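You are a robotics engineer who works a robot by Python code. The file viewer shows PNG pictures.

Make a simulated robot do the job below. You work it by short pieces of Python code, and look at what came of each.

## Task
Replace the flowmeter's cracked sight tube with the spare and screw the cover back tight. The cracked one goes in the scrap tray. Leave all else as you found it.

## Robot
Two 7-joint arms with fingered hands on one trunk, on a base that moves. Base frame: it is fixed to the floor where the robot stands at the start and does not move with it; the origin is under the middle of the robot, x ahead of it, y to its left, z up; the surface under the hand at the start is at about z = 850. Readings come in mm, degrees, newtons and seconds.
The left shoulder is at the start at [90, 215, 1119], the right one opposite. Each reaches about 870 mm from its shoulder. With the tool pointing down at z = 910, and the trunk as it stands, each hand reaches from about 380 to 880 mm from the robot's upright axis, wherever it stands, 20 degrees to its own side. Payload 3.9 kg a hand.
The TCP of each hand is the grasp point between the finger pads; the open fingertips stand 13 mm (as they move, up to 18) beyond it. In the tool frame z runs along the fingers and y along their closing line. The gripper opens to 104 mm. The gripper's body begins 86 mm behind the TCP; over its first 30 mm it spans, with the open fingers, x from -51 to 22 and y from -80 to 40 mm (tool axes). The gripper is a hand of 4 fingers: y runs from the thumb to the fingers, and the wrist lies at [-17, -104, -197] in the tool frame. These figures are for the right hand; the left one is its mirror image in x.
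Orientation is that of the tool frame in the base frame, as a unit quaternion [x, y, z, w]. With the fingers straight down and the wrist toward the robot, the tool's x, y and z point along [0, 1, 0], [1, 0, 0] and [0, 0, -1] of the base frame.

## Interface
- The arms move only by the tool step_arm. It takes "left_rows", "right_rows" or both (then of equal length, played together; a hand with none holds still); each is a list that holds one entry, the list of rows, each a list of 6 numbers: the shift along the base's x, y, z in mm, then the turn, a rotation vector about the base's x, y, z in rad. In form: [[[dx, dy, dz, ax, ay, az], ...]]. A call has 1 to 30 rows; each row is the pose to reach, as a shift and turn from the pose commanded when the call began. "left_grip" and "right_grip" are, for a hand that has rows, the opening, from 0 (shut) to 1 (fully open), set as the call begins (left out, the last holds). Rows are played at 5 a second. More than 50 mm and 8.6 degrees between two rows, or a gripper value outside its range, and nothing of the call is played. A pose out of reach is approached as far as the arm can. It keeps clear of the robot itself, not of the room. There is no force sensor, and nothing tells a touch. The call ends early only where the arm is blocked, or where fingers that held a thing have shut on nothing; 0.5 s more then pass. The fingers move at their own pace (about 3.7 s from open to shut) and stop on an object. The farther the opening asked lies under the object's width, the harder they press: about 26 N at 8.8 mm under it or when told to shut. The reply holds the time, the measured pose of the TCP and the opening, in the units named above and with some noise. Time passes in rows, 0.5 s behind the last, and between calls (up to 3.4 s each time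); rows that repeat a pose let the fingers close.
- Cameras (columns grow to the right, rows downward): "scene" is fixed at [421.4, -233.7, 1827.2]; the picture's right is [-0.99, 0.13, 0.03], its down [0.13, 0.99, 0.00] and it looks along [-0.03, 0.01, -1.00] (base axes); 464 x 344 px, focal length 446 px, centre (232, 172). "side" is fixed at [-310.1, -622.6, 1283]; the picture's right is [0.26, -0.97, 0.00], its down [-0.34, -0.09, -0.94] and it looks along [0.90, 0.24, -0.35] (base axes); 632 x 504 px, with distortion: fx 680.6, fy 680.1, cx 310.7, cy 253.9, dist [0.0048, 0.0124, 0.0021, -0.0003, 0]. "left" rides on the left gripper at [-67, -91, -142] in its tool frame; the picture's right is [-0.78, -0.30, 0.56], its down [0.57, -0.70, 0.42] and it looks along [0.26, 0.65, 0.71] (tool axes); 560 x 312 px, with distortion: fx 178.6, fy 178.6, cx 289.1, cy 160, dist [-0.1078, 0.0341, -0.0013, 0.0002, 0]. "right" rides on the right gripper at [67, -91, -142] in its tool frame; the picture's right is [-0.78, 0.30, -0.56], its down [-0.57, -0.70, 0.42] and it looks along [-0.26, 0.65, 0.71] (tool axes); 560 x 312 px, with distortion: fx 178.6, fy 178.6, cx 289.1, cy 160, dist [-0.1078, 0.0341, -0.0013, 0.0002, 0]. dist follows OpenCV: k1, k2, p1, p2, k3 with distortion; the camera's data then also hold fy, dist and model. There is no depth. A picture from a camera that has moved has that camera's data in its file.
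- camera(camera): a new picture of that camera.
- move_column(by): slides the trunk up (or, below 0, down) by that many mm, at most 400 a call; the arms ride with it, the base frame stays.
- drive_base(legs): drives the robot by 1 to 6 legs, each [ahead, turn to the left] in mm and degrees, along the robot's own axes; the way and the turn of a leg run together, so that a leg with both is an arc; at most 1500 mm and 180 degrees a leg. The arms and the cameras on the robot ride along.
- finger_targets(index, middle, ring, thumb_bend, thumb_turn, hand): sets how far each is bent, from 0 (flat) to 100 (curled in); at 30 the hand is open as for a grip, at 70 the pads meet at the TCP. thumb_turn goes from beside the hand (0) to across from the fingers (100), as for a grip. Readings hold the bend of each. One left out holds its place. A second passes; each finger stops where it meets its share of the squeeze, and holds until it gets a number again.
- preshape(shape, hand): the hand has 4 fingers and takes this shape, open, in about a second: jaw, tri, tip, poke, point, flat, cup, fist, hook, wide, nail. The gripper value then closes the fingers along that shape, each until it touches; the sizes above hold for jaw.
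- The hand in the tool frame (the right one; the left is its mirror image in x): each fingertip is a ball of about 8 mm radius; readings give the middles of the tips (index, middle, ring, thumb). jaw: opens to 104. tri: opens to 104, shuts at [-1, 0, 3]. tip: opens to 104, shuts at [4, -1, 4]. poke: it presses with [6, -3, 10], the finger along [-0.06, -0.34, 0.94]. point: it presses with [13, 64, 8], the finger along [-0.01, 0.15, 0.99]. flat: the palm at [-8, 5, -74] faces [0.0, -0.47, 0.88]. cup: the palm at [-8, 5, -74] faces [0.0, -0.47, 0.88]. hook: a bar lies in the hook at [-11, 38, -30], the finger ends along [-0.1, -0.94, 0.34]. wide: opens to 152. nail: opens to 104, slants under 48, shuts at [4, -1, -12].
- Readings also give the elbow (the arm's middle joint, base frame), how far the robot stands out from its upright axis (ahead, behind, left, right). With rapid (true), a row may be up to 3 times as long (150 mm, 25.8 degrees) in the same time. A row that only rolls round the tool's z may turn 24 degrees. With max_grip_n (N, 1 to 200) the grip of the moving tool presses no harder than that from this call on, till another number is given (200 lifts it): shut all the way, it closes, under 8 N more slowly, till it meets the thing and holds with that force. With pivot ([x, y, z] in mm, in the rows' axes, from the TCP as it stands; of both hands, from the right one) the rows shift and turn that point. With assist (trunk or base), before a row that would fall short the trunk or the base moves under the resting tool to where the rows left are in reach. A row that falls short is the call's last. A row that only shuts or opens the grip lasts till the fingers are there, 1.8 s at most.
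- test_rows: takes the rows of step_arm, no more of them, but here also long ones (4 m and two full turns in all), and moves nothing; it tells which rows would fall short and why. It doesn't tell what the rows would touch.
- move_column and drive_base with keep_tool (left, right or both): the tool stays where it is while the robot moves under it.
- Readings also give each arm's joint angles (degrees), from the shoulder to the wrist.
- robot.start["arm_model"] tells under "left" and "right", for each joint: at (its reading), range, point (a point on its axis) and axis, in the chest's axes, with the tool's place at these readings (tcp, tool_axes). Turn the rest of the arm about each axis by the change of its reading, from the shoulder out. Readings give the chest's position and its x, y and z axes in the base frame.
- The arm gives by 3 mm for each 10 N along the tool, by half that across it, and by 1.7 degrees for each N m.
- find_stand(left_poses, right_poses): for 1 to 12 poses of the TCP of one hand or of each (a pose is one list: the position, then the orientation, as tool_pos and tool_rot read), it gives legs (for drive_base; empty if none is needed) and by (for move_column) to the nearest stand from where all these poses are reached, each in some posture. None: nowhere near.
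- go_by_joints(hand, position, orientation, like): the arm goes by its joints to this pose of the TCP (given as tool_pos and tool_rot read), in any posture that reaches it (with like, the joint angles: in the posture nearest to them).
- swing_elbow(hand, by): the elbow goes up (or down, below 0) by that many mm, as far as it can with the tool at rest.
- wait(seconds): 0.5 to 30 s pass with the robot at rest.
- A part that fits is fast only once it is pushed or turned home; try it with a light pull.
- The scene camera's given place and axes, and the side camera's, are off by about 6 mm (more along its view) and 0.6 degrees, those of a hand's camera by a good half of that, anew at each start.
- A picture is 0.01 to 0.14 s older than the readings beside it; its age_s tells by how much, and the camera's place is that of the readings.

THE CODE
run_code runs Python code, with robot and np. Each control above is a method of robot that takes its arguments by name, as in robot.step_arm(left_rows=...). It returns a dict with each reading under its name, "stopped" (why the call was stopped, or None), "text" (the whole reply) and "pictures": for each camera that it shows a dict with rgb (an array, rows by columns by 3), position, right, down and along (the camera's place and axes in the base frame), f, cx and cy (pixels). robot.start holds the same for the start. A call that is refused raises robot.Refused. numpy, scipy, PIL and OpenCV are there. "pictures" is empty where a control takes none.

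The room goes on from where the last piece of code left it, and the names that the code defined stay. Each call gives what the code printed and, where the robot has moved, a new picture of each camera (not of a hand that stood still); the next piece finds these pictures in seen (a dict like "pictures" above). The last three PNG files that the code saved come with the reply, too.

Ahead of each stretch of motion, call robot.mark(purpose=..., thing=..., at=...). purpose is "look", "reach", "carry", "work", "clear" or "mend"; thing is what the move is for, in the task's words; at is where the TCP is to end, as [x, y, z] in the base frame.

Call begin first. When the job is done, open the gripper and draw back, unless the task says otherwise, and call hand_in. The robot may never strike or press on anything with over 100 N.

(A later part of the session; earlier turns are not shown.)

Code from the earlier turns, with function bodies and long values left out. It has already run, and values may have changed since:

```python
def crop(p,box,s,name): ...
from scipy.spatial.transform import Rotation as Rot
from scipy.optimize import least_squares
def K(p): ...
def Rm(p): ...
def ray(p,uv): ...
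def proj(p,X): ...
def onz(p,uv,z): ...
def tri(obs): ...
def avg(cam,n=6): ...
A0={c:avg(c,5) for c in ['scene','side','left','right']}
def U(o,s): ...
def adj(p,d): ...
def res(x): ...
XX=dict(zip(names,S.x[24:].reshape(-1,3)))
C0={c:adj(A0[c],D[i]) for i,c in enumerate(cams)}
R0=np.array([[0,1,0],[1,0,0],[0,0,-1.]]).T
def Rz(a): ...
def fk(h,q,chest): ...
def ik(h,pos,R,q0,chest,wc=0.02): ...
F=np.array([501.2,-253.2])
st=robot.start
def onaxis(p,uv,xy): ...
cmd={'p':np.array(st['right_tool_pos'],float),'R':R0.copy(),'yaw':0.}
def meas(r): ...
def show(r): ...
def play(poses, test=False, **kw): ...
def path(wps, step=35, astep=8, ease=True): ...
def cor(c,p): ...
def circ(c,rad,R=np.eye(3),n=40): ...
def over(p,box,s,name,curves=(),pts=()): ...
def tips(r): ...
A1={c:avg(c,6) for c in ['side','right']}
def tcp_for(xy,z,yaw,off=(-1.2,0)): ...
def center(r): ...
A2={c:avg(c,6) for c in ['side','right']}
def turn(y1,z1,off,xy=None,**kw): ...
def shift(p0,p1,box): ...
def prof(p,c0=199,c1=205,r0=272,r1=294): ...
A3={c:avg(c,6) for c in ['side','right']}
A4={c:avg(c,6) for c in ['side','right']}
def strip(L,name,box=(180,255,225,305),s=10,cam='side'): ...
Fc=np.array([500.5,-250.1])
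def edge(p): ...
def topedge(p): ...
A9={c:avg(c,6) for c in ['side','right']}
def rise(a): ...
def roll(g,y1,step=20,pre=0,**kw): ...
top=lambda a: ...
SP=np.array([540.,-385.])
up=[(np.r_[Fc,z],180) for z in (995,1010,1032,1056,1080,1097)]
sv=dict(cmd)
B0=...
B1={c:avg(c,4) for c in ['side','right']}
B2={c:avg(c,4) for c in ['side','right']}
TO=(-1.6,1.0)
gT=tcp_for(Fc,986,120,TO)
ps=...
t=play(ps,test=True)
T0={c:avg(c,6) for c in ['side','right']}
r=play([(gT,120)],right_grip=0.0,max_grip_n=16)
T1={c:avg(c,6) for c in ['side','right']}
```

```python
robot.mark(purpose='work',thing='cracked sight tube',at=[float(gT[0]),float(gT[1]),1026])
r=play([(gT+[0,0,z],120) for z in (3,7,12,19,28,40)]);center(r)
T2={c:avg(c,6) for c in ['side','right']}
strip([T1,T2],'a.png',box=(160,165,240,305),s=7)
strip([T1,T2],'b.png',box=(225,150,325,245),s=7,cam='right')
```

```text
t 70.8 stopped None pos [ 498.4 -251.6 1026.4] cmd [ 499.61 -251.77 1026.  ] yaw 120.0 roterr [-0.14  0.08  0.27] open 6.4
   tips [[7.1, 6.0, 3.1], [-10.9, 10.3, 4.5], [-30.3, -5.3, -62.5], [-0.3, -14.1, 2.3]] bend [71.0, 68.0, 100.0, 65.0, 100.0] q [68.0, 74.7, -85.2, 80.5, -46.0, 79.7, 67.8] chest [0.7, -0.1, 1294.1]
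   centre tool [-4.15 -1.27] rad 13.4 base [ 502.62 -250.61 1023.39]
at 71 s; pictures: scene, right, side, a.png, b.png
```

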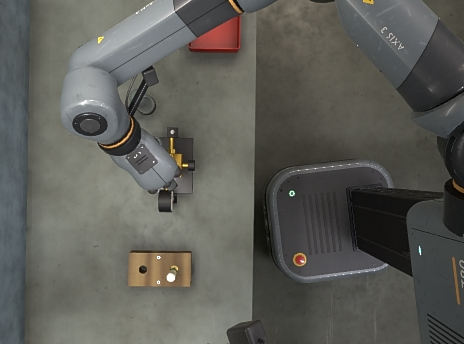

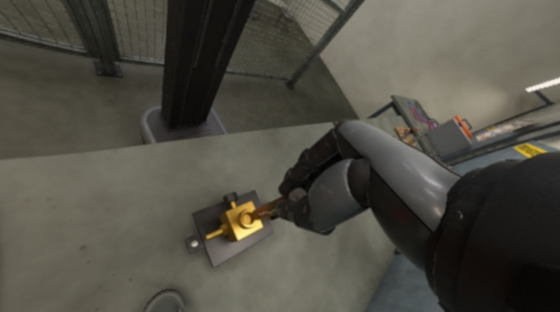

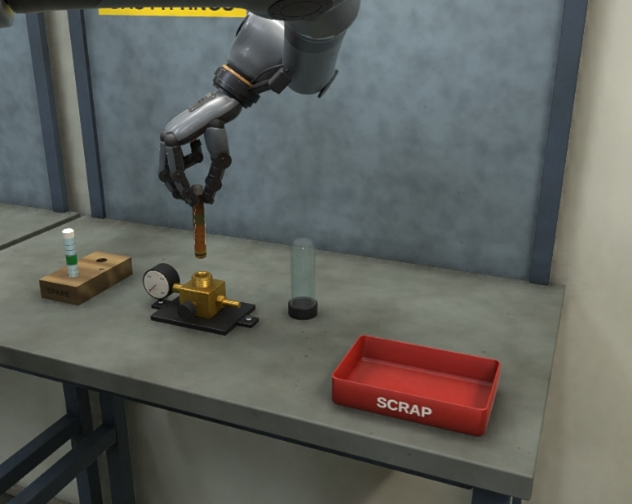

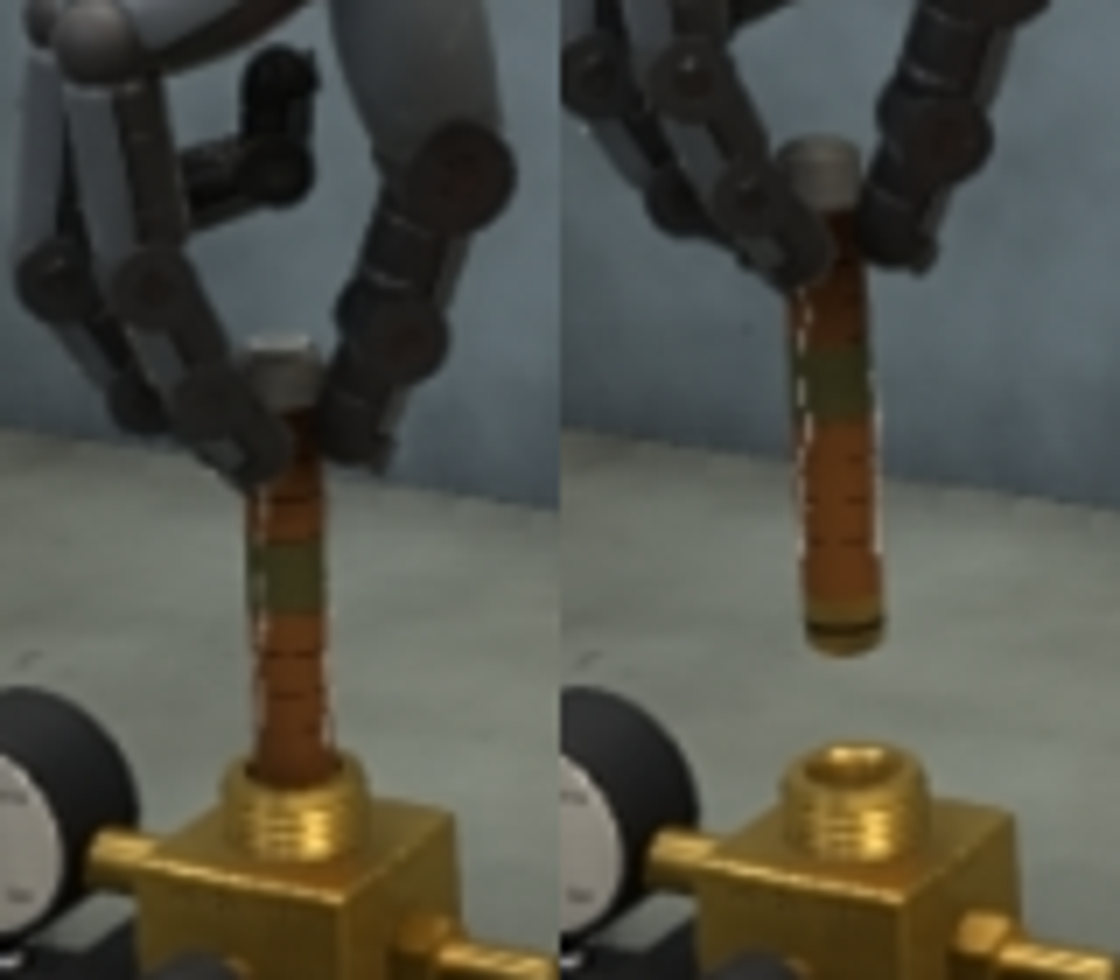

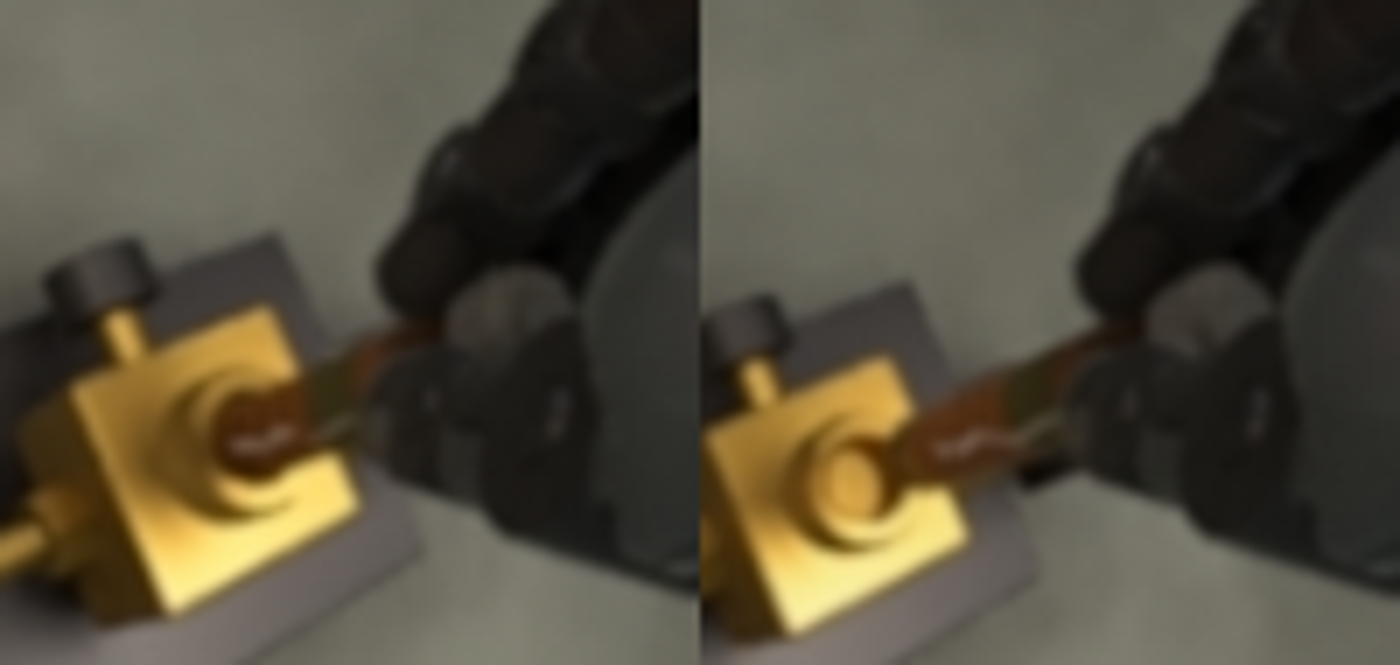

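```python
print('tube bottom',onaxis(C0['side'],(200.7,256.9),F),'socket top',onaxis(C0['side'],(160+296/7,165+766/7),F))
u=U((320,320),4)
TR=np.array([onz(C0['side'],u(*xy),885) for xy in [(45,230),(668,362),(725,163),(168,58)]]);print(TR,TR.mean(0))
print([onz(cor('right',B2['right']),uv,885) for uv in [(204,61),(185,116)]])
def Rt(yaw,t): return Rz(yaw)@R0@Rot.from_euler('x',t,degrees=True).as_matrix()
def path2(wps,t0=0,step=35,astep=7.8):
    from scipy.interpolate import PchipInterpolator
    W=np.array([list(cmd['p'])+[cmd['yaw'],t0]]+[list(w) for w in wps],float)
    L=lambda D:np.maximum(np.linalg.norm(D[:,:3],axis=1)/step,np.linalg.norm(D[:,3:],axis=1)/astep)
    s=np.r_[0,np.cumsum(L(np.diff(W,axis=0))+1e-6)]
    Q=PchipInterpolator(s,W)(np.linspace(0,s[-1],400))
    s=np.r_[0,np.cumsum(L(np.diff(Q,axis=0))+1e-9)]
    n=int(np.ceil(s[-1]))+1;w=np.ones(n);w[0]=w[-1]=.5
    out=[]
    for x in np.cumsum(w)/w.sum()*s[-1]:
        v=[np.interp(x,s,Q[:,i]) for i in range(5)];out.append((np.array(v[:3]),float(v[3]),Rt(v[3],v[4])))
    return out
tc=TR.mean(0)[:2]+[0,2.5];ax=np.array([np.cos(np.radians(83)),np.sin(np.radians(83))])
Rl=Rt(83,52);bot=np.r_[tc-50*ax,862.5];gL=bot-Rl@np.array([-3,-1,85]);print(gL)
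ps=path2([(470,-320,1022,110,10),(400,-490,985,88,42),(gL[0],gL[1]+6,940,83,52),(*gL,83,52)])
t=play(ps,test=True)
def sim(ps,r):
    q=np.array(r['right_joint angles']);ch=np.array(r['chest position'])
    for p in ps:
        R=p[2] if len(p)>2 else Rz(p[1])@R0
        q,e=ik('right',p[0],R,q,ch);print(p[0].round(0),round(p[1]),q.round(0),round(e,1),(p[0]+R@[0,0,85]).round(0))
sim(ps,r)
```

```text
tube bottom (np.float64(940.5), np.float64(0.2)) socket top (np.float64(914.1), np.float64(-0.5))
[[ 327.69 -479.93  885.  ]
 [ 306.45 -647.75  885.  ]
 [ 413.95 -661.65  885.  ]
 [ 436.29 -493.9   885.  ]] [ 371.09 -570.81  885.  ]
[array([ 327.16, -473.98,  885.  ]), array([ 437.62, -485.14,  885.  ])]
[ 370.26 -550.48  914.04]
every row is in reach
[ 493. -267. 1026.] 118 [ 67.  78. -85.  83. -47.  78.  69.] 0.0 [ 494. -270.  941.]
[ 480. -298. 1024.] 113 [ 66.  84. -85.  88. -50.  74.  72.] 0.0 [ 483. -307.  939.]
[ 466. -328. 1021.] 109 [ 66.  90. -86.  92. -53.  71.  75.] 0.0 [ 472. -344.  938.]
[ 454. -359. 1018.] 105 [ 65.  95. -86.  96. -58.  68.  79.] 0.0 [ 460. -383.  936.]
[ 442. -390. 1013.] 100 [ 64.  98. -86.  98. -63.  65.  84.] 0.0 [ 448. -422.  934.]
[ 430. -421. 1006.] 96 [ 63. 101. -86. 100. -69.  64.  89.] 0.0 [ 434. -461.  932.]
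[ 418. -451.  998.] 92 [ 62. 103. -87. 101. -75.  62.  94.] 0.0 [ 420. -499.  928.]
[ 405. -480.  989.] 89 [ 60. 104. -87. 101. -82.  62.  99.] 0.0 [ 404. -535.  924.]
[ 390. -507.  976.] 86 [ 59. 104. -87. 101. -87.  61. 104.] 0.0 [ 386. -568.  917.]
[ 376. -531.  958.] 84 [ 56. 104. -88. 100. -93.  59. 109.] 0.0 [ 369. -596.  904.]
[ 370. -548.  931.] 83 [ 53. 101. -89.  96. -96.  56. 110.] 0.0 [ 362. -614.  878.]
[ 370. -550.  914.] 83 [ 52.  99. -89.  94. -96.  55. 111.] 0.0 [ 362. -617.  862.]
at 71 s; pictures: scene, side
```

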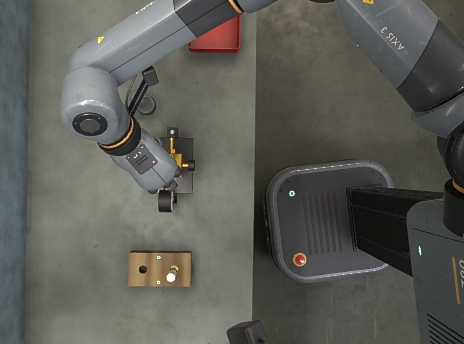

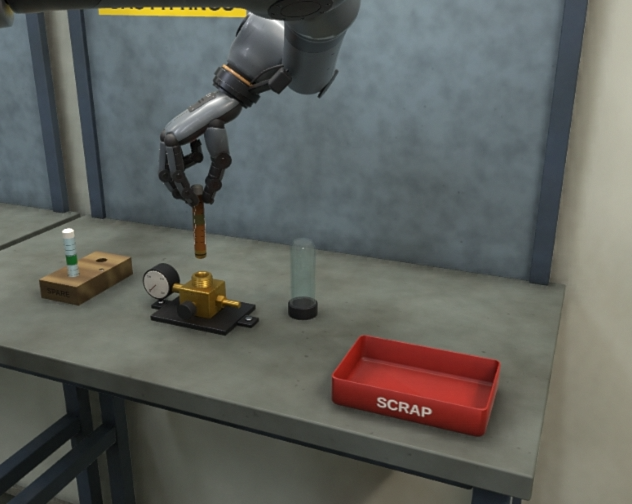

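```python
robot.mark(purpose='carry',thing='cracked sight tube',at=[float(x) for x in gL])
r=play(ps);center(r)
T3={c:avg(c,4) for c in ['side','right']}
crop(T3['side'],(310,270,520,450),5,'a.png')
crop(T3['right'],(170,110,370,312),5,'b.png')
```

```text
t 73.6 stopped None pos [ 368.8 -551.4  914.5] cmd [ 370.26 -550.48  914.04] yaw 83.0 roterr [0.32 0.15 0.03] open 6.1
   tips [[6.5, 6.1, 4.3], [-10.9, 10.3, 4.5], [-29.7, -3.8, -65.1], [-0.3, -14.1, 2.3]] bend [70.0, 68.0, 100.0, 65.0, 100.0] q [59.9, 98.9, -98.6, 94.1, -94.9, 53.4, 110.3] chest [0.5, -0.2, 1293.6]
   centre tool [-4.53 -1.43] rad 13.4 base [ 372.9  -555.17  913.75]
at 74 s; pictures: scene, right, side, a.png, b.png
```

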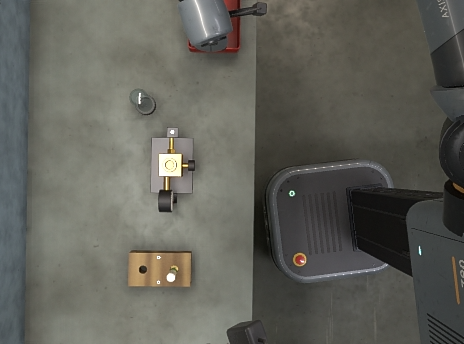

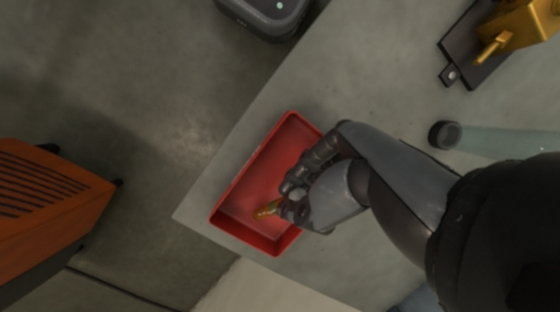

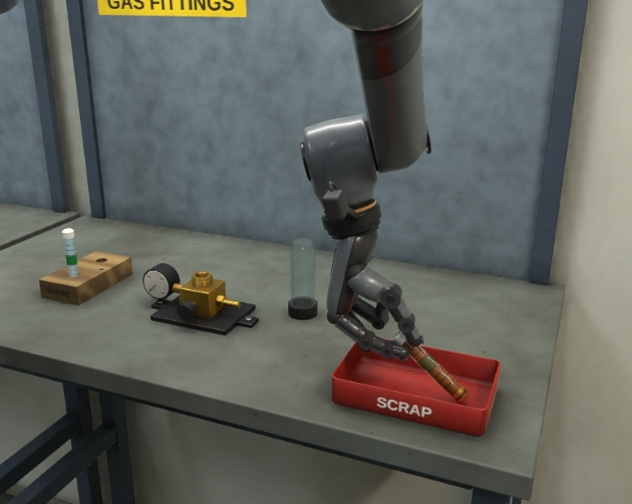

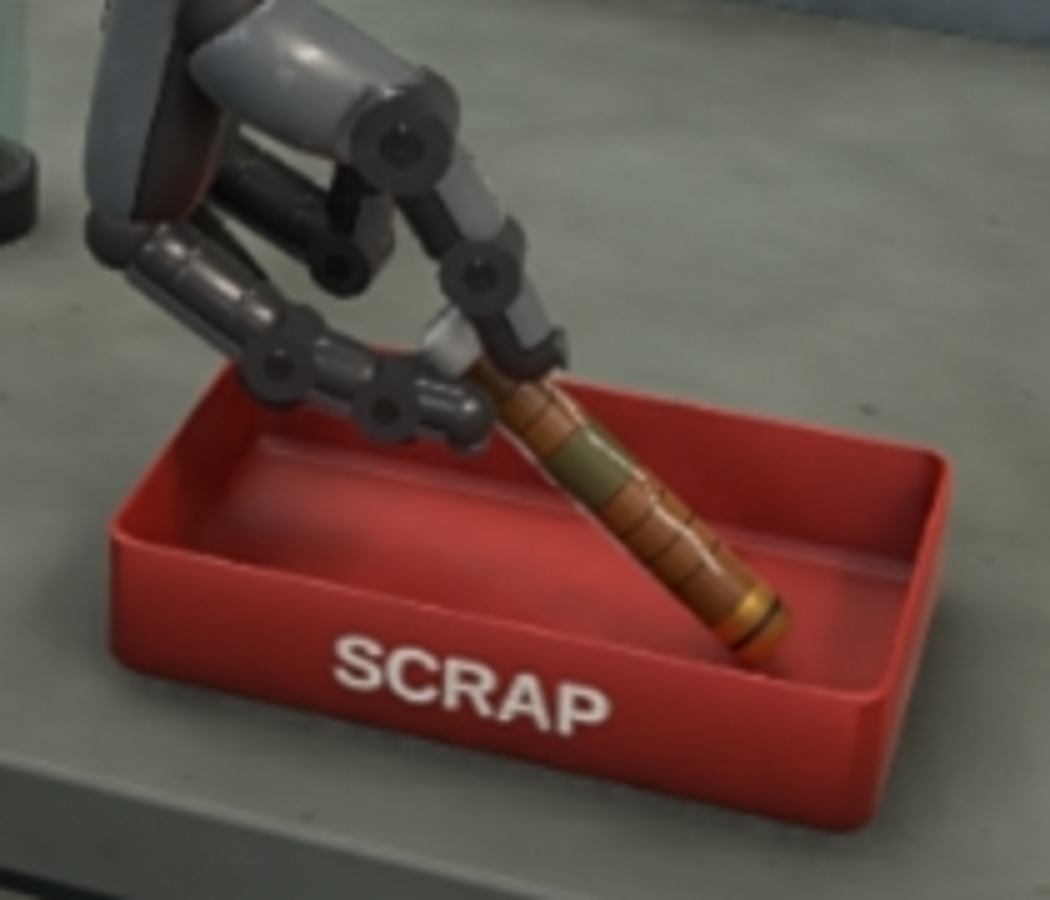

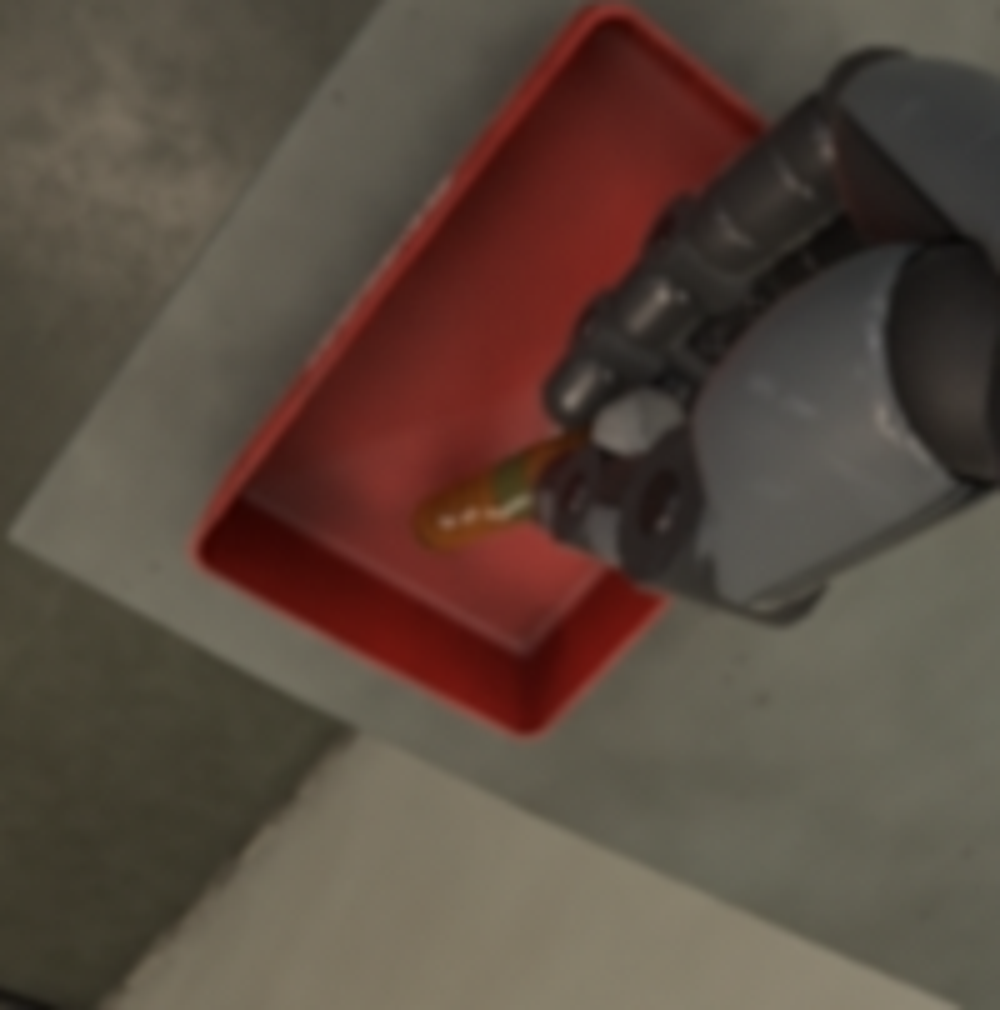

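```python
a3=np.r_[ax,0]
robot.mark(purpose='clear',thing='cracked sight tube',at=[float(x) for x in gL+a3*28+[0,0,8]])
ps=[(gL+[0,0,-1],83,Rl)]*4+[(gL+a3*d+[0,0,z],83,Rl) for d,z in [(4,0),(10,1),(17,3),(23,5),(28,8)]]
r=play(ps,right_grip=0.38)
T4={c:avg(c,4) for c in ['side','right','scene','left']}
crop(T4['side'],(310,270,520,450),5,'a.png')
```

```text
t 75.8 stopped None pos [ 373.  -522.   923.1] cmd [ 373.67 -522.69  922.04] yaw 83.0 roterr [0.32 0.15 0.03] open 39.3
   tips [[9.2, 27.5, 3.9], [-10.5, 28.0, 3.9], [-29.5, -7.5, -55.0], [-1.1, -29.0, 2.9]] bend [55.0, 55.0, 95.0, 55.0, 100.0] q [61.1, 98.6, -97.2, 98.2, -97.2, 56.4, 115.2] chest [0.6, -0.2, 1293.6]
at 76 s; pictures: scene, right, side, a.png
```

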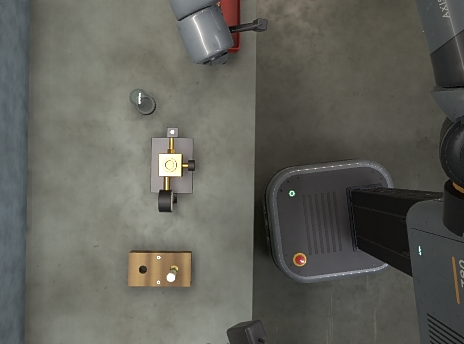

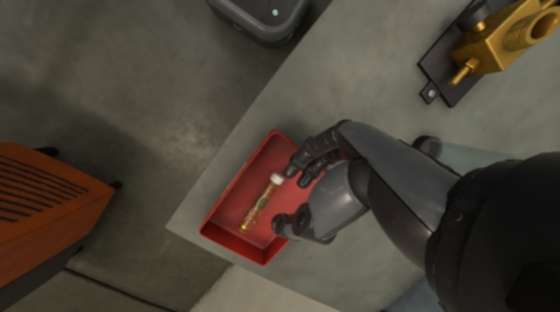

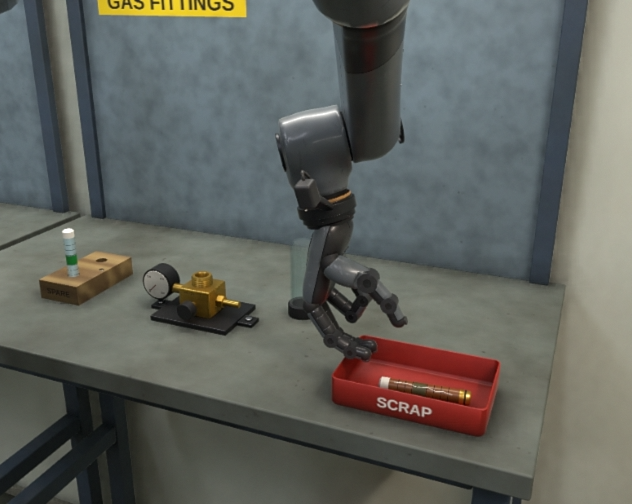

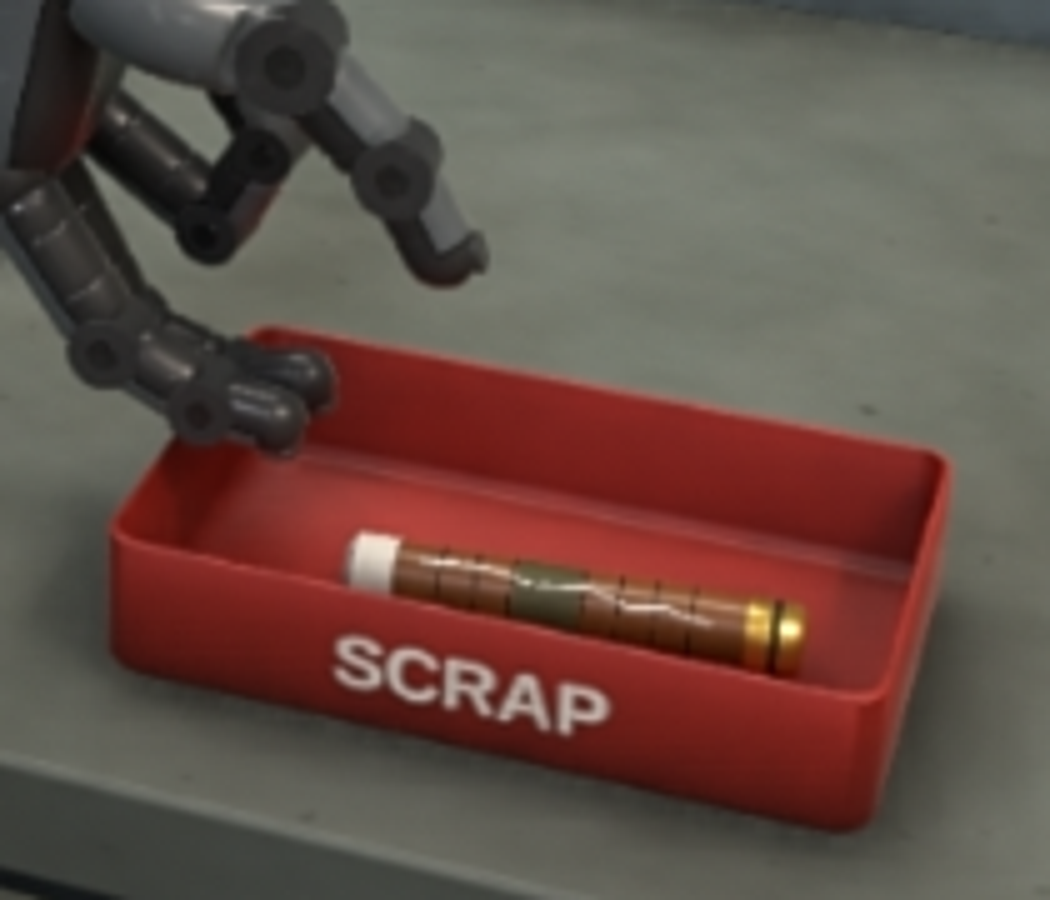

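```python
def green(p,box):
    im=p['rgb'][box[1]:box[3],box[0]:box[2]].astype(float)
    w=np.clip(im[...,1]-np.maximum(im[...,0],im[...,2])-12,0,None)
    yy,xx=np.mgrid[box[1]:box[3],box[0]:box[2]]+.5
    return np.array([(w*xx).sum(),(w*yy).sum()])/w.sum()
def near(p,X,h):
    u_=proj(p,X)[0];return (int(u_[0]-h),int(u_[1]-h),int(u_[0]+h),int(u_[1]+h))
ob=[]
for n,p in [('side',C0['side']),('A1',cor('right',A1['right'])),('A2',cor('right',A2['right'])),('A4',cor('right',A4['right'])),('A9',cor('right',A9['right'])),('A3',cor('right',A3['right']))]:
    g_=green(p,near(p,[518,-34,908],12));ob.append((p,g_))
print(tri(ob))
H=np.array([516.7,-33.4])
cvs=[circ(np.r_[H,882.4],8.5),circ(np.r_[H,953.6],8.5),circ(np.r_[H,908],7.5)]
over(C0['side'],(50,220,95,290),12,'a.png',cvs)
over(cor('right',A2['right']),(205,55,275,125),12,'b.png',cvs,[XX[k] for k in ['hole','screwR','blFL','blFR','blBR','blBL']])
over(C0['scene'],(125,248,195,290),14,'c.png',cvs,[XX[k] for k in ['hole','screwR','blFL','blFR','blBR','blBL']])
```

```text
(array([519.58, -37.06, 905.9 ]), [array([1.7, 0.7]), array([ 0.1, -0.5]), array([-0.8, -0.3]), array([-0.6, -1.1]), array([ 0.1, -1.5]), array([-1.1, -0.9])])
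at 76 s; pictures: a.png, b.png, c.png
```

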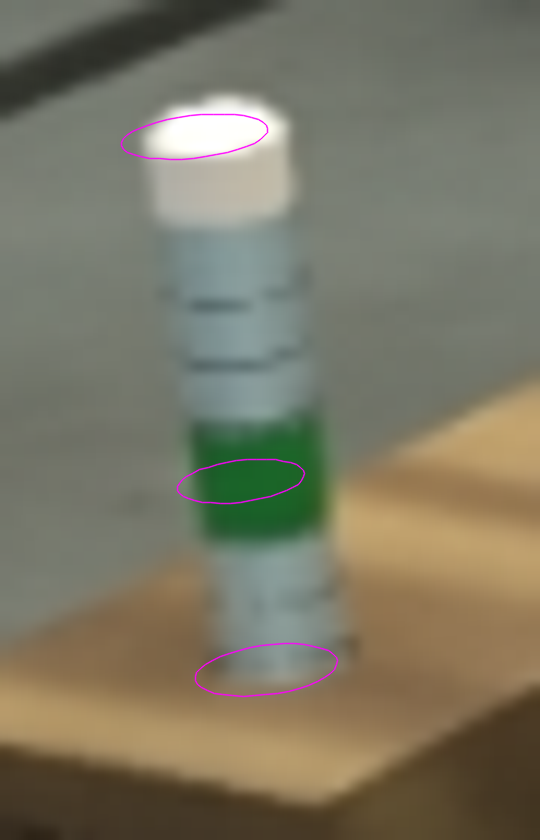

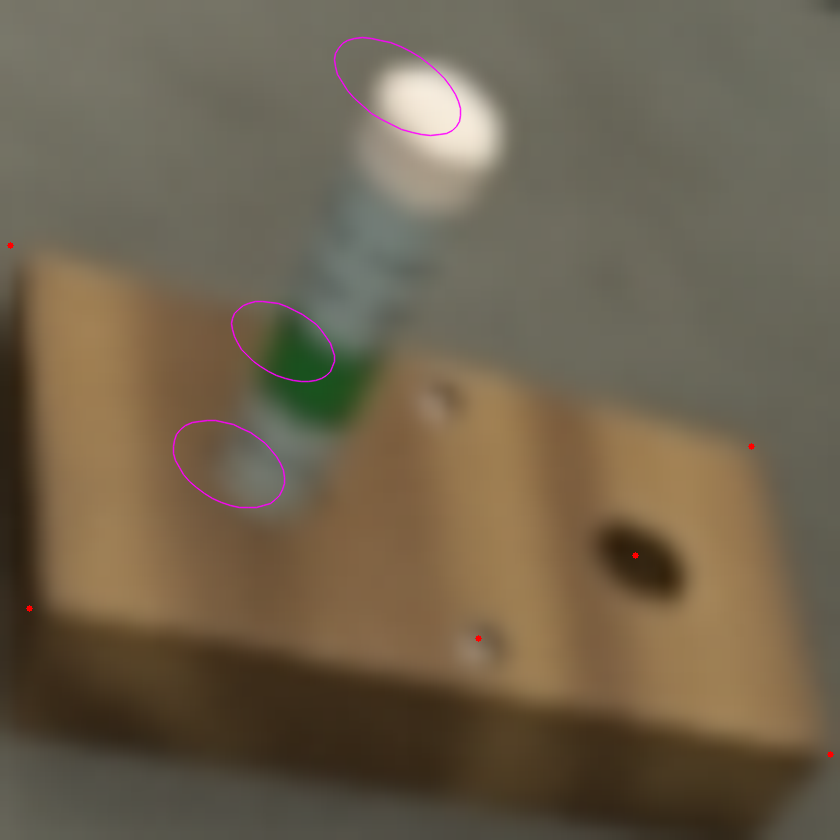

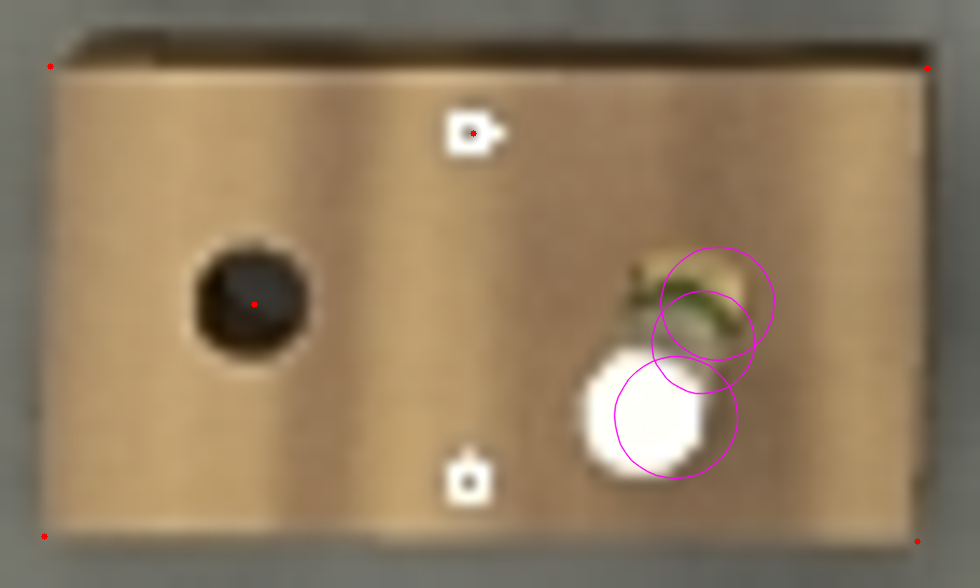

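```python
Sxy=np.array([520.3,-33.0])
gS=tcp_for(Sxy,939,120,(-0.5,0.8));print(gS)
robot.mark(purpose='reach',thing='spare sight tube',at=[float(x) for x in gS])
ps=path2([(378,-505,955,84,48),(425,-330,1000,98,22),(495,-100,1002,116,2),(gS[0]-1,gS[1]-3,985,120,0),(gS[0],gS[1],962,120,0),(*gS,120,0)],t0=52,step=40)
t=play(ps,test=True);sim(ps,r)
assert 'every row' in t['text']
ps=ps[:-2]+[(gS+[0,0,z],120) for z in (27,17,7,0)]
print([p[0] for p in ps[-7:]])
```

```text
[520.27 -33.94 939.  ]
every row is in reach
[ 375. -515.  940.] 83 [ 61. 101. -95. 100. -95.  58. 113.] 0.0 [ 368. -580.  886.]
[ 382. -488.  965.] 85 [ 62. 104. -92. 103. -89.  59. 108.] 0.0 [ 377. -548.  905.]
[ 391. -453.  980.] 88 [ 63. 104. -90. 105. -82.  60. 104.] 0.0 [ 389. -506.  913.]
[ 401. -416.  989.] 91 [ 63. 103. -89. 107. -77.  60. 101.] 0.0 [ 402. -463.  918.]
[ 411. -379.  996.] 94 [ 63. 101. -87. 107. -72.  61.  99.] 0.0 [ 414. -419.  921.]
[ 422. -342. 1000.] 97 [ 63.  98. -85. 107. -69.  61.  97.] 0.0 [ 426. -375.  922.]
[ 432. -304. 1000.] 100 [ 63.  93. -84. 105. -66.  61.  96.] 0.0 [ 437. -332.  920.]
[ 443. -267. 1001.] 103 [ 64.  88. -83. 103. -63.  62.  94.] 0.0 [ 448. -289.  919.]
[ 454. -230. 1001.] 106 [ 64.  83. -82. 101. -61.  63.  93.] 0.0 [ 459. -246.  918.]
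[ 465. -192. 1002.] 109 [ 65.  76. -81.  97. -59.  64.  92.] 0.0 [ 469. -203.  918.]
[ 477. -155. 1002.] 112 [ 66.  70. -81.  93. -57.  65.  91.] 0.0 [ 480. -162.  917.]
[ 489. -118. 1002.] 115 [ 67.  63. -81.  88. -56.  66.  91.] 0.0 [ 491. -122.  917.]
[ 502.  -81. 1001.] 117 [ 69.  56. -81.  82. -55.  68.  90.] 0.0 [503. -83. 916.]
[516. -46. 992.] 120 [ 70.  48. -82.  74. -54.  69.  88.] 0.0 [516. -46. 907.]
[520. -34. 958.] 120 [ 68.  43. -83.  69. -55.  68.  85.] 0.0 [520. -34. 873.]
[520. -34. 939.] 120 [ 67.  41. -83.  67. -55.  67.  83.] 0.0 [520. -34. 854.]
[array([ 488.86, -117.91, 1001.99]), array([ 501.92,  -81.24, 1000.7 ]), array([515.78, -45.96, 992.02]), array([520.27, -33.94, 966.  ]), array([520.27, -33.94, 956.  ]), array([520.27, -33.94, 946.  ]), array([520.27, -33.94, 939.  ])]
at 76 s; pictures: scene, side
```

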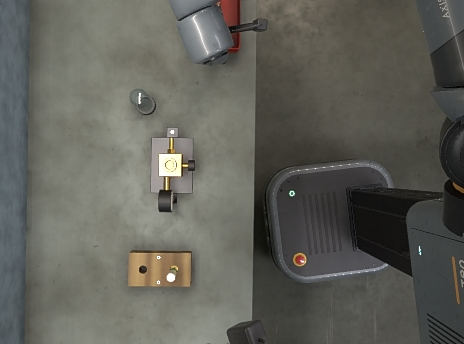

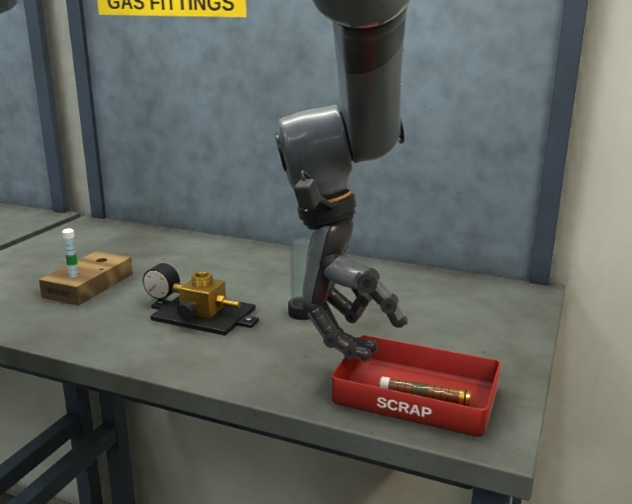

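```python
ps=ps[:-4]+[(gS+[0,-1,39],120),(gS+[0,0,27],120)]
r=play(ps)
S0={c:avg(c,6) for c in ['side','right']}
strip([T0,S0],'a.png',box=(235,150,325,245),s=8,cam='right')
over(cor('side',S0['side']),(25,170,115,290),8,'b.png',[],list(tips(r)))
```

```text
t 79.4 stopped None pos [520.  -35.2 965.9] cmd [520.27 -33.94 966.  ] yaw 120.0 roterr [ 0.05  0.25 -0.2 ] open 39.4
   tips [[9.2, 27.5, 3.9], [-10.5, 28.0, 3.9], [-29.5, -7.5, -55.0], [-1.1, -29.0, 2.9]] bend [55.0, 55.0, 95.0, 55.0, 100.0] q [71.8, 44.4, -87.5, 70.7, -49.8, 66.0, 84.4] chest [-0.9, -0.5, 1290.6]
at 79 s; pictures: scene, right, side, a.png, b.png
```

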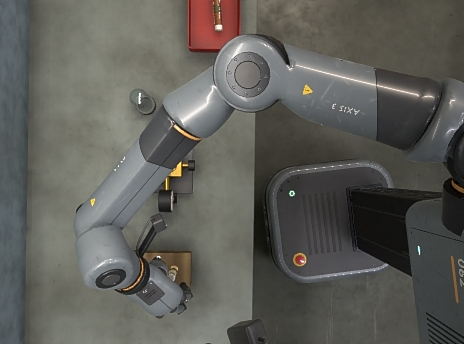

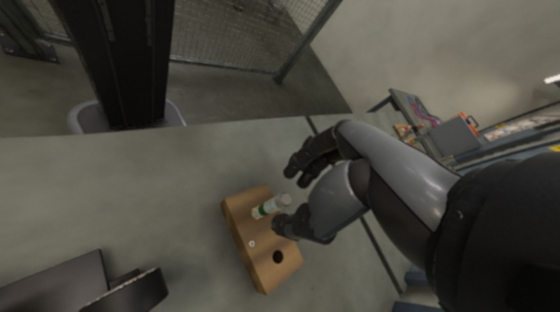

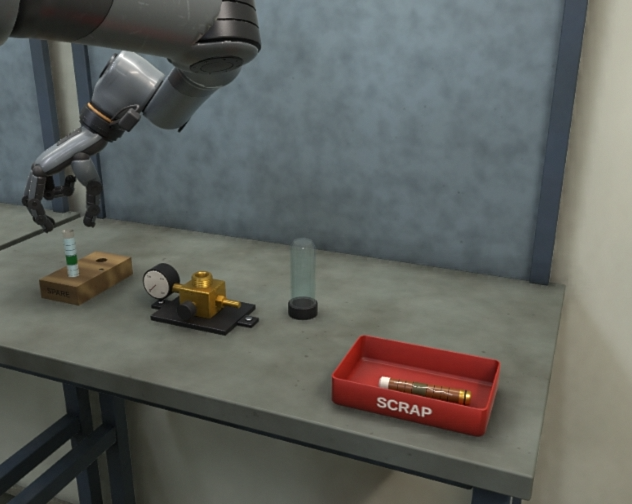

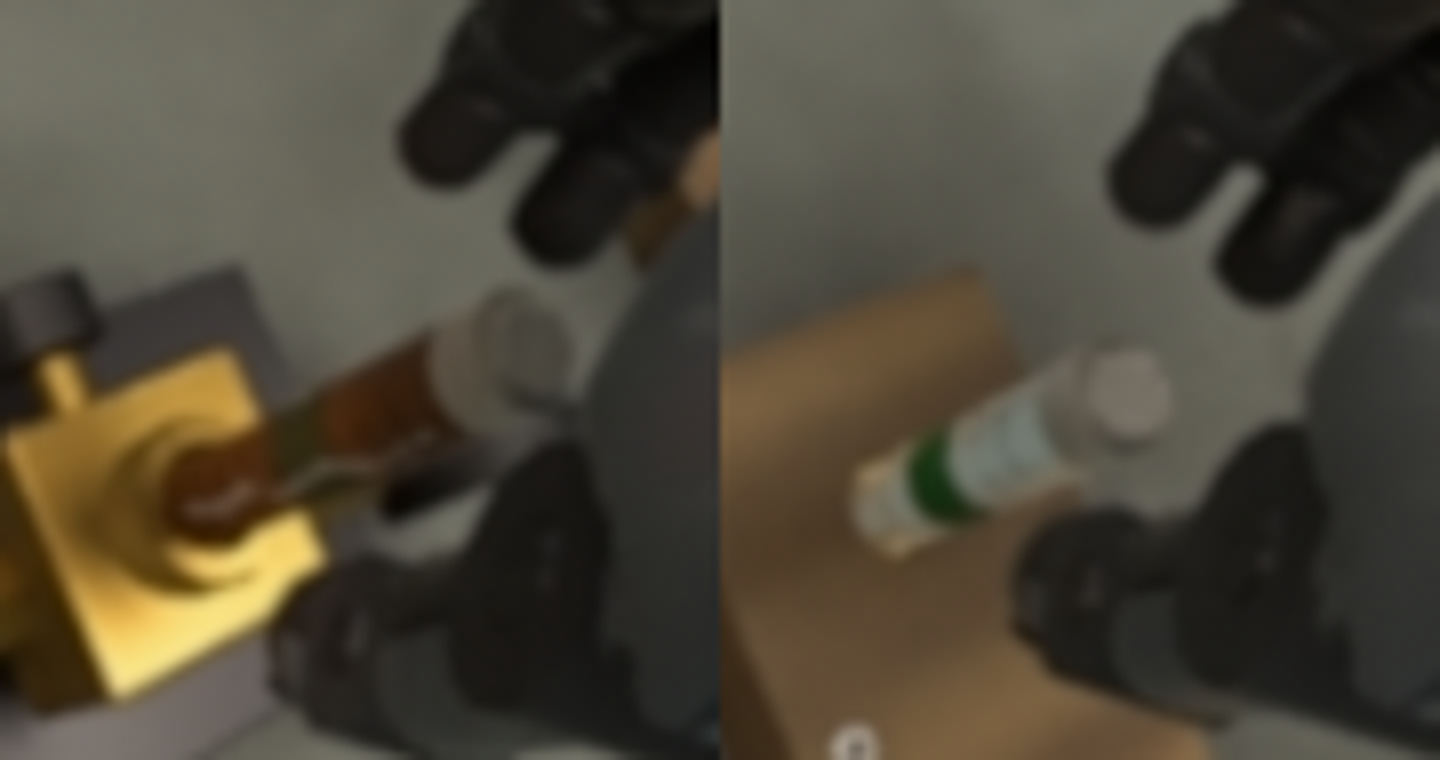

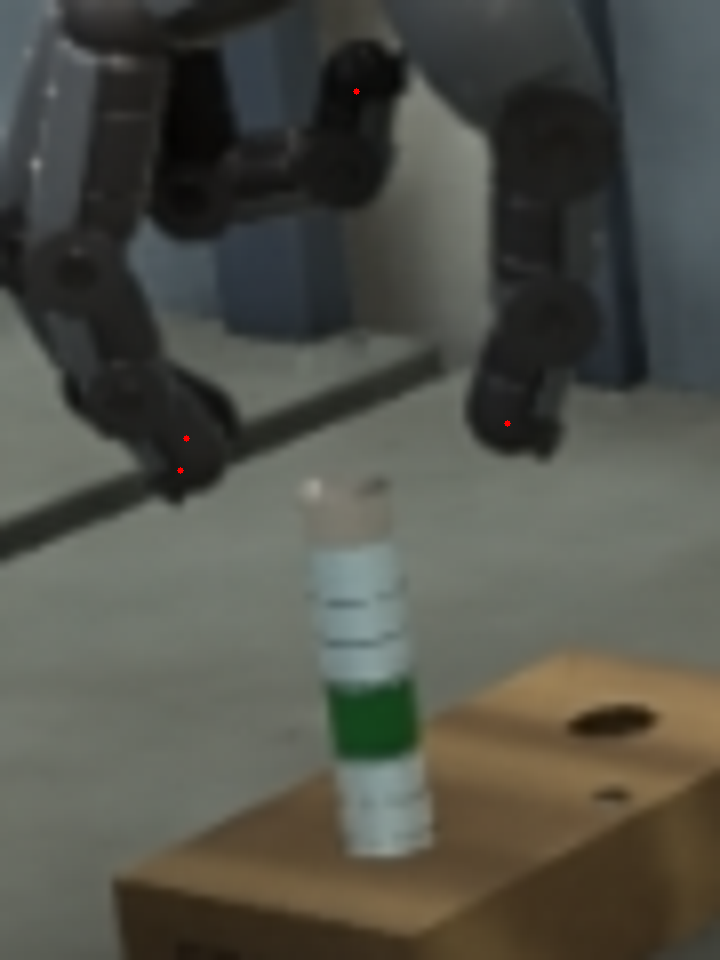

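```python
p=A0['right'];Rt0=Rot.from_quat(st['right_tool_rot']).as_matrix()
HC=dict(p);HC['position']=np.array([67.,-91,-142])
for k in ['right','down','along']:HC[k]=Rt0.T@p[k]
u=U((235,150),8)
kn=[([9.9,35.5,4.2],u(445,137)),([-10.9,34.8,4.1],u(562,220)),([9.2,27.8,3.9],u(437,182)),([-10.8,28,3.9],u(545,257))]
HC1=cor('right',HC)
print([proj(HC,X)[0]-uv for X,uv in kn]);print([proj(HC1,X)[0]-uv for X,uv in kn])
# socket seen on the roll axis while the cover was held (mean of three yaws)
u6=U((190,120),6);kn2=kn+[([-0.3,-0.2,980.3-914.5],u6(421,544))]
f=lambda d:np.r_[np.concatenate([proj(adj(HC1,d),X)[0]-uv for X,uv in kn2])/.5,d[:3]/2,d[3:]/np.radians(.25)]
s=least_squares(f,np.zeros(6),x_scale='jac');HC2=adj(HC1,s.x);print(s.x[:3],np.degrees(s.x[3:]),s.fun[:10]*.5)
print('old top',onz(HC2,u(520,345),-15.7),'old at socket',onz(HC2,u(210,493),71.5))
print('spare top',onz(HC2,u(405,395),11.4),'spare at hole',onz(HC2,u(178,506),83))
print('old green',onz(HC2,u(305,437),986-954.2),'spare green',onz(HC2,green(S0['right'],(250,198,275,222)),966-907.1))
```

```text
[array([-1.01, -2.29]), array([-1.86, -2.11]), array([-1.44, -2.63]), array([-1.18, -2.31])]
[array([-2.39, -1.98]), array([-3.25, -1.88]), array([-2.82, -2.34]), array([-2.57, -2.09])]
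[2.44 1.83 2.18] [ 0.03 -0.06 -0.2 ] [ 0.06 -0.11 -0.76  0.09 -0.34 -0.38 -0.06 -0.04  1.04  0.36]
old top [ -0.46  -0.73 -15.7 ] old at socket [-2.61  1.58 71.5 ]
spare top [-1.41  1.38 11.4 ] spare at hole [-2.24  1.55 83.  ]
old green [ 1.35 -1.04 31.8 ] spare green [ 1.84 -1.72 58.9 ]
at 79 s; pictures: none, as the robot has not moved
```

```python
gS=gS+[0.3,1.9,0]
r=play([(gS+[0,0,z],120) for z in (18,7,0)])
S1={c:avg(c,6) for c in ['side','right']}
r=play([(gS,120)],right_grip=0.0,max_grip_n=18);center(r)
S2={c:avg(c,6) for c in ['side','right']}
strip([S1,S2,T1],'a.png',box=(240,165,320,235),s=7,cam='right')
strip([S1,S2],'b.png',box=(35,205,105,290),s=8)
```

```text
t 80.5 stopped None pos [520.2 -33.  938.8] cmd [520.57 -32.04 939.  ] yaw 120.0 roterr [ 0.08  0.14 -0.34] open 39.4
   tips [[9.2, 27.5, 3.9], [-10.5, 28.0, 3.9], [-29.5, -7.5, -55.0], [-1.1, -29.0, 2.9]] bend [55.0, 55.0, 95.0, 55.0, 100.0] q [69.7, 42.0, -88.1, 67.7, -50.2, 64.7, 82.2] chest [-0.8, -0.0, 1290.6]
t 82.6 stopped None pos [520.2 -32.7 938.3] cmd [520.57 -32.04 939.  ] yaw 120.0 roterr [ 0.08  0.14 -0.34] open 7.3
   tips [[8.3, 12.0, 3.5], [-11.7, 8.3, 4.1], [-30.0, -6.4, -59.7], [-0.4, -13.3, 1.7]] bend [68.0, 70.0, 99.0, 66.0, 100.0] q [69.7, 42.0, -88.1, 67.7, -50.1, 64.6, 82.1] chest [-0.4, 0.6, 1291.1]
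   centre tool [0.05 0.69] rad 14.0 base [519.81 -32.12 935.3 ]
at 83 s; pictures: scene, right, side, a.png, b.png
```

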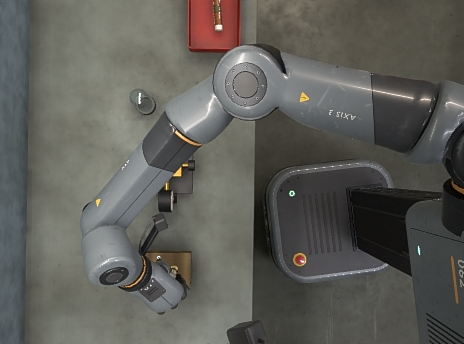

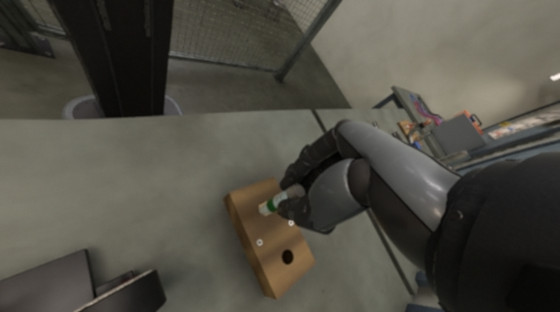

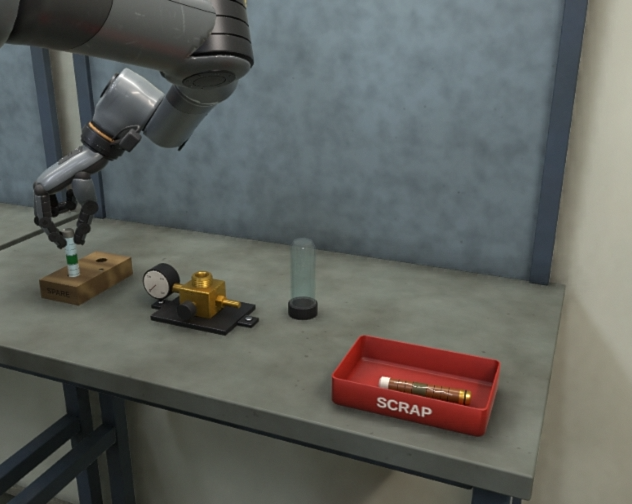

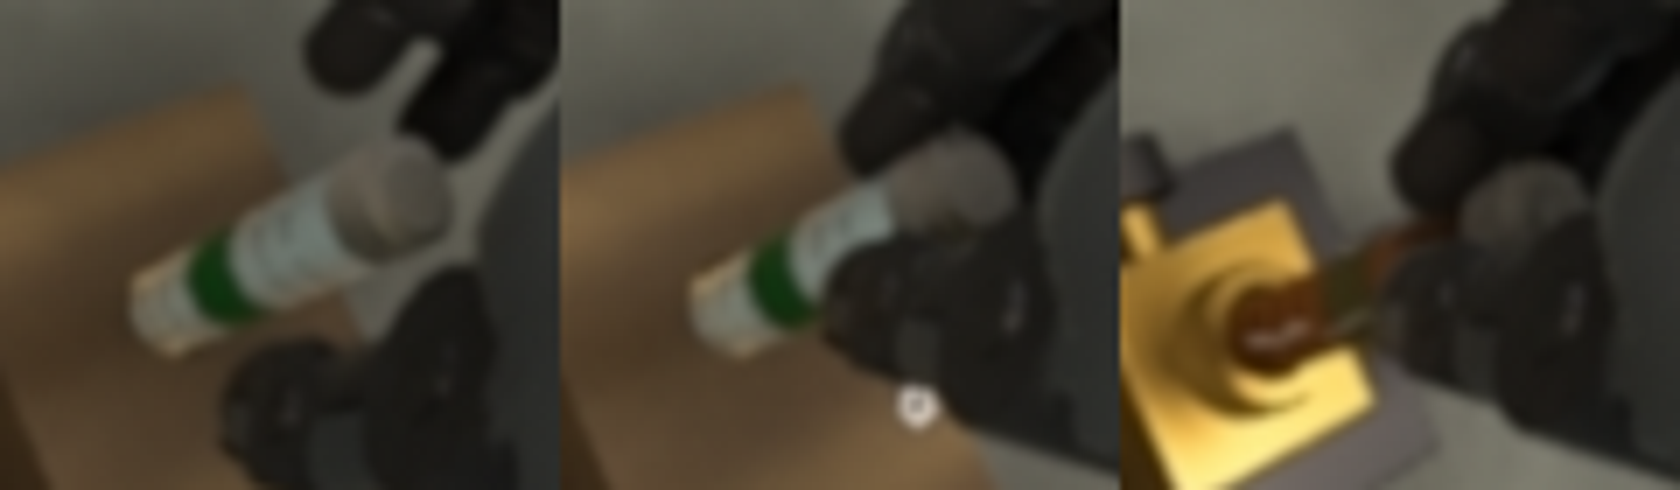

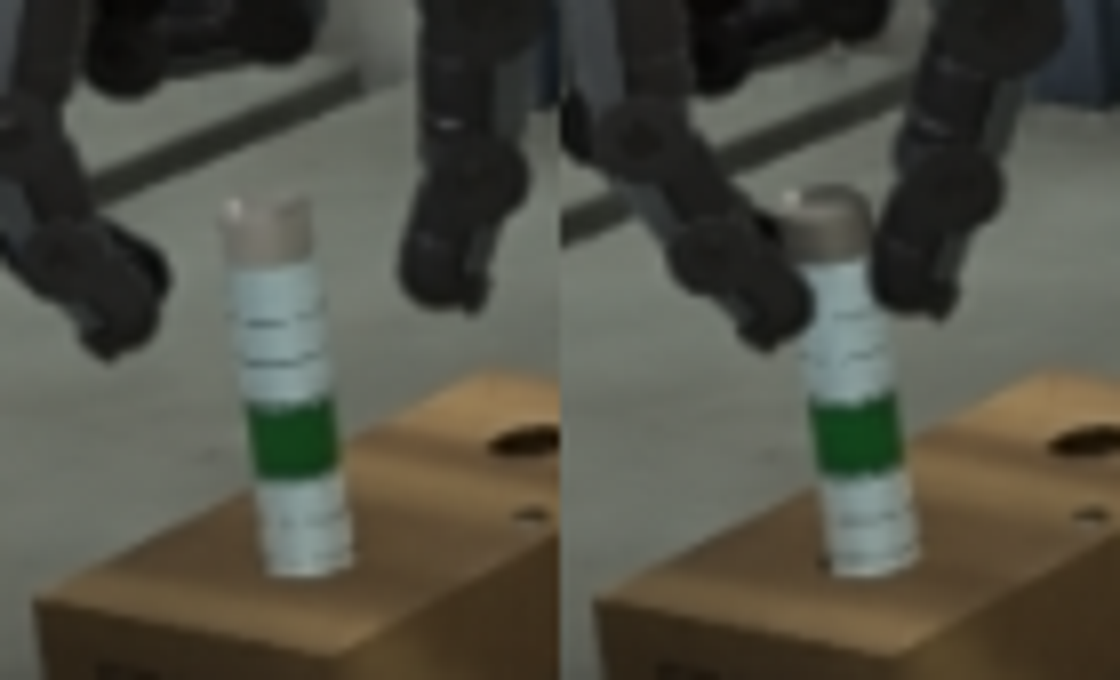

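```python
robot.mark(purpose='carry',thing='spare sight tube',at=[500.5,-250.3,986])
up=[(gS+[0,0,z],120) for z in (4,12,24,38)]
sv=dict(cmd);cmd['p']=up[-1][0]
ps=up+path([(520,-40,1005,120),(514,-110,1030,120),(504,-215,1031,120),(500.5,-250.3,1026,120)],step=32)
cmd.update(sv)
t=play(ps,test=True);assert 'every row' in t['text']
r=play(ps);center(r)
S3={c:avg(c,8) for c in ['side','right','left']}
strip([T2,S3],'a.png',box=(230,170,310,240),s=10,cam='right')
strip([T2,S3],'b.png',box=(175,175,225,295),s=9)
crop(S3['left'],(400,150,510,240),9,'c.png')
```

```text
every row is in reach
t 85.7 stopped None pos [ 498.9 -250.  1027.5] cmd [ 500.5 -250.3 1026. ] yaw 120.0 roterr [0.19 0.17 0.13] open 7.4
   tips [[8.3, 12.0, 3.5], [-11.7, 8.3, 4.1], [-29.7, -5.0, -64.8], [-0.4, -13.3, 1.7]] bend [68.0, 70.0, 100.0, 66.0, 100.0] q [67.2, 74.5, -83.7, 80.4, -46.4, 80.1, 68.2] chest [0.7, -0.8, 1292.8]
   centre tool [0.05 0.69] rad 14.0 base [ 498.5  -249.42 1024.5 ]
at 86 s; pictures: scene, right, side, a.png, b.png, c.png
```

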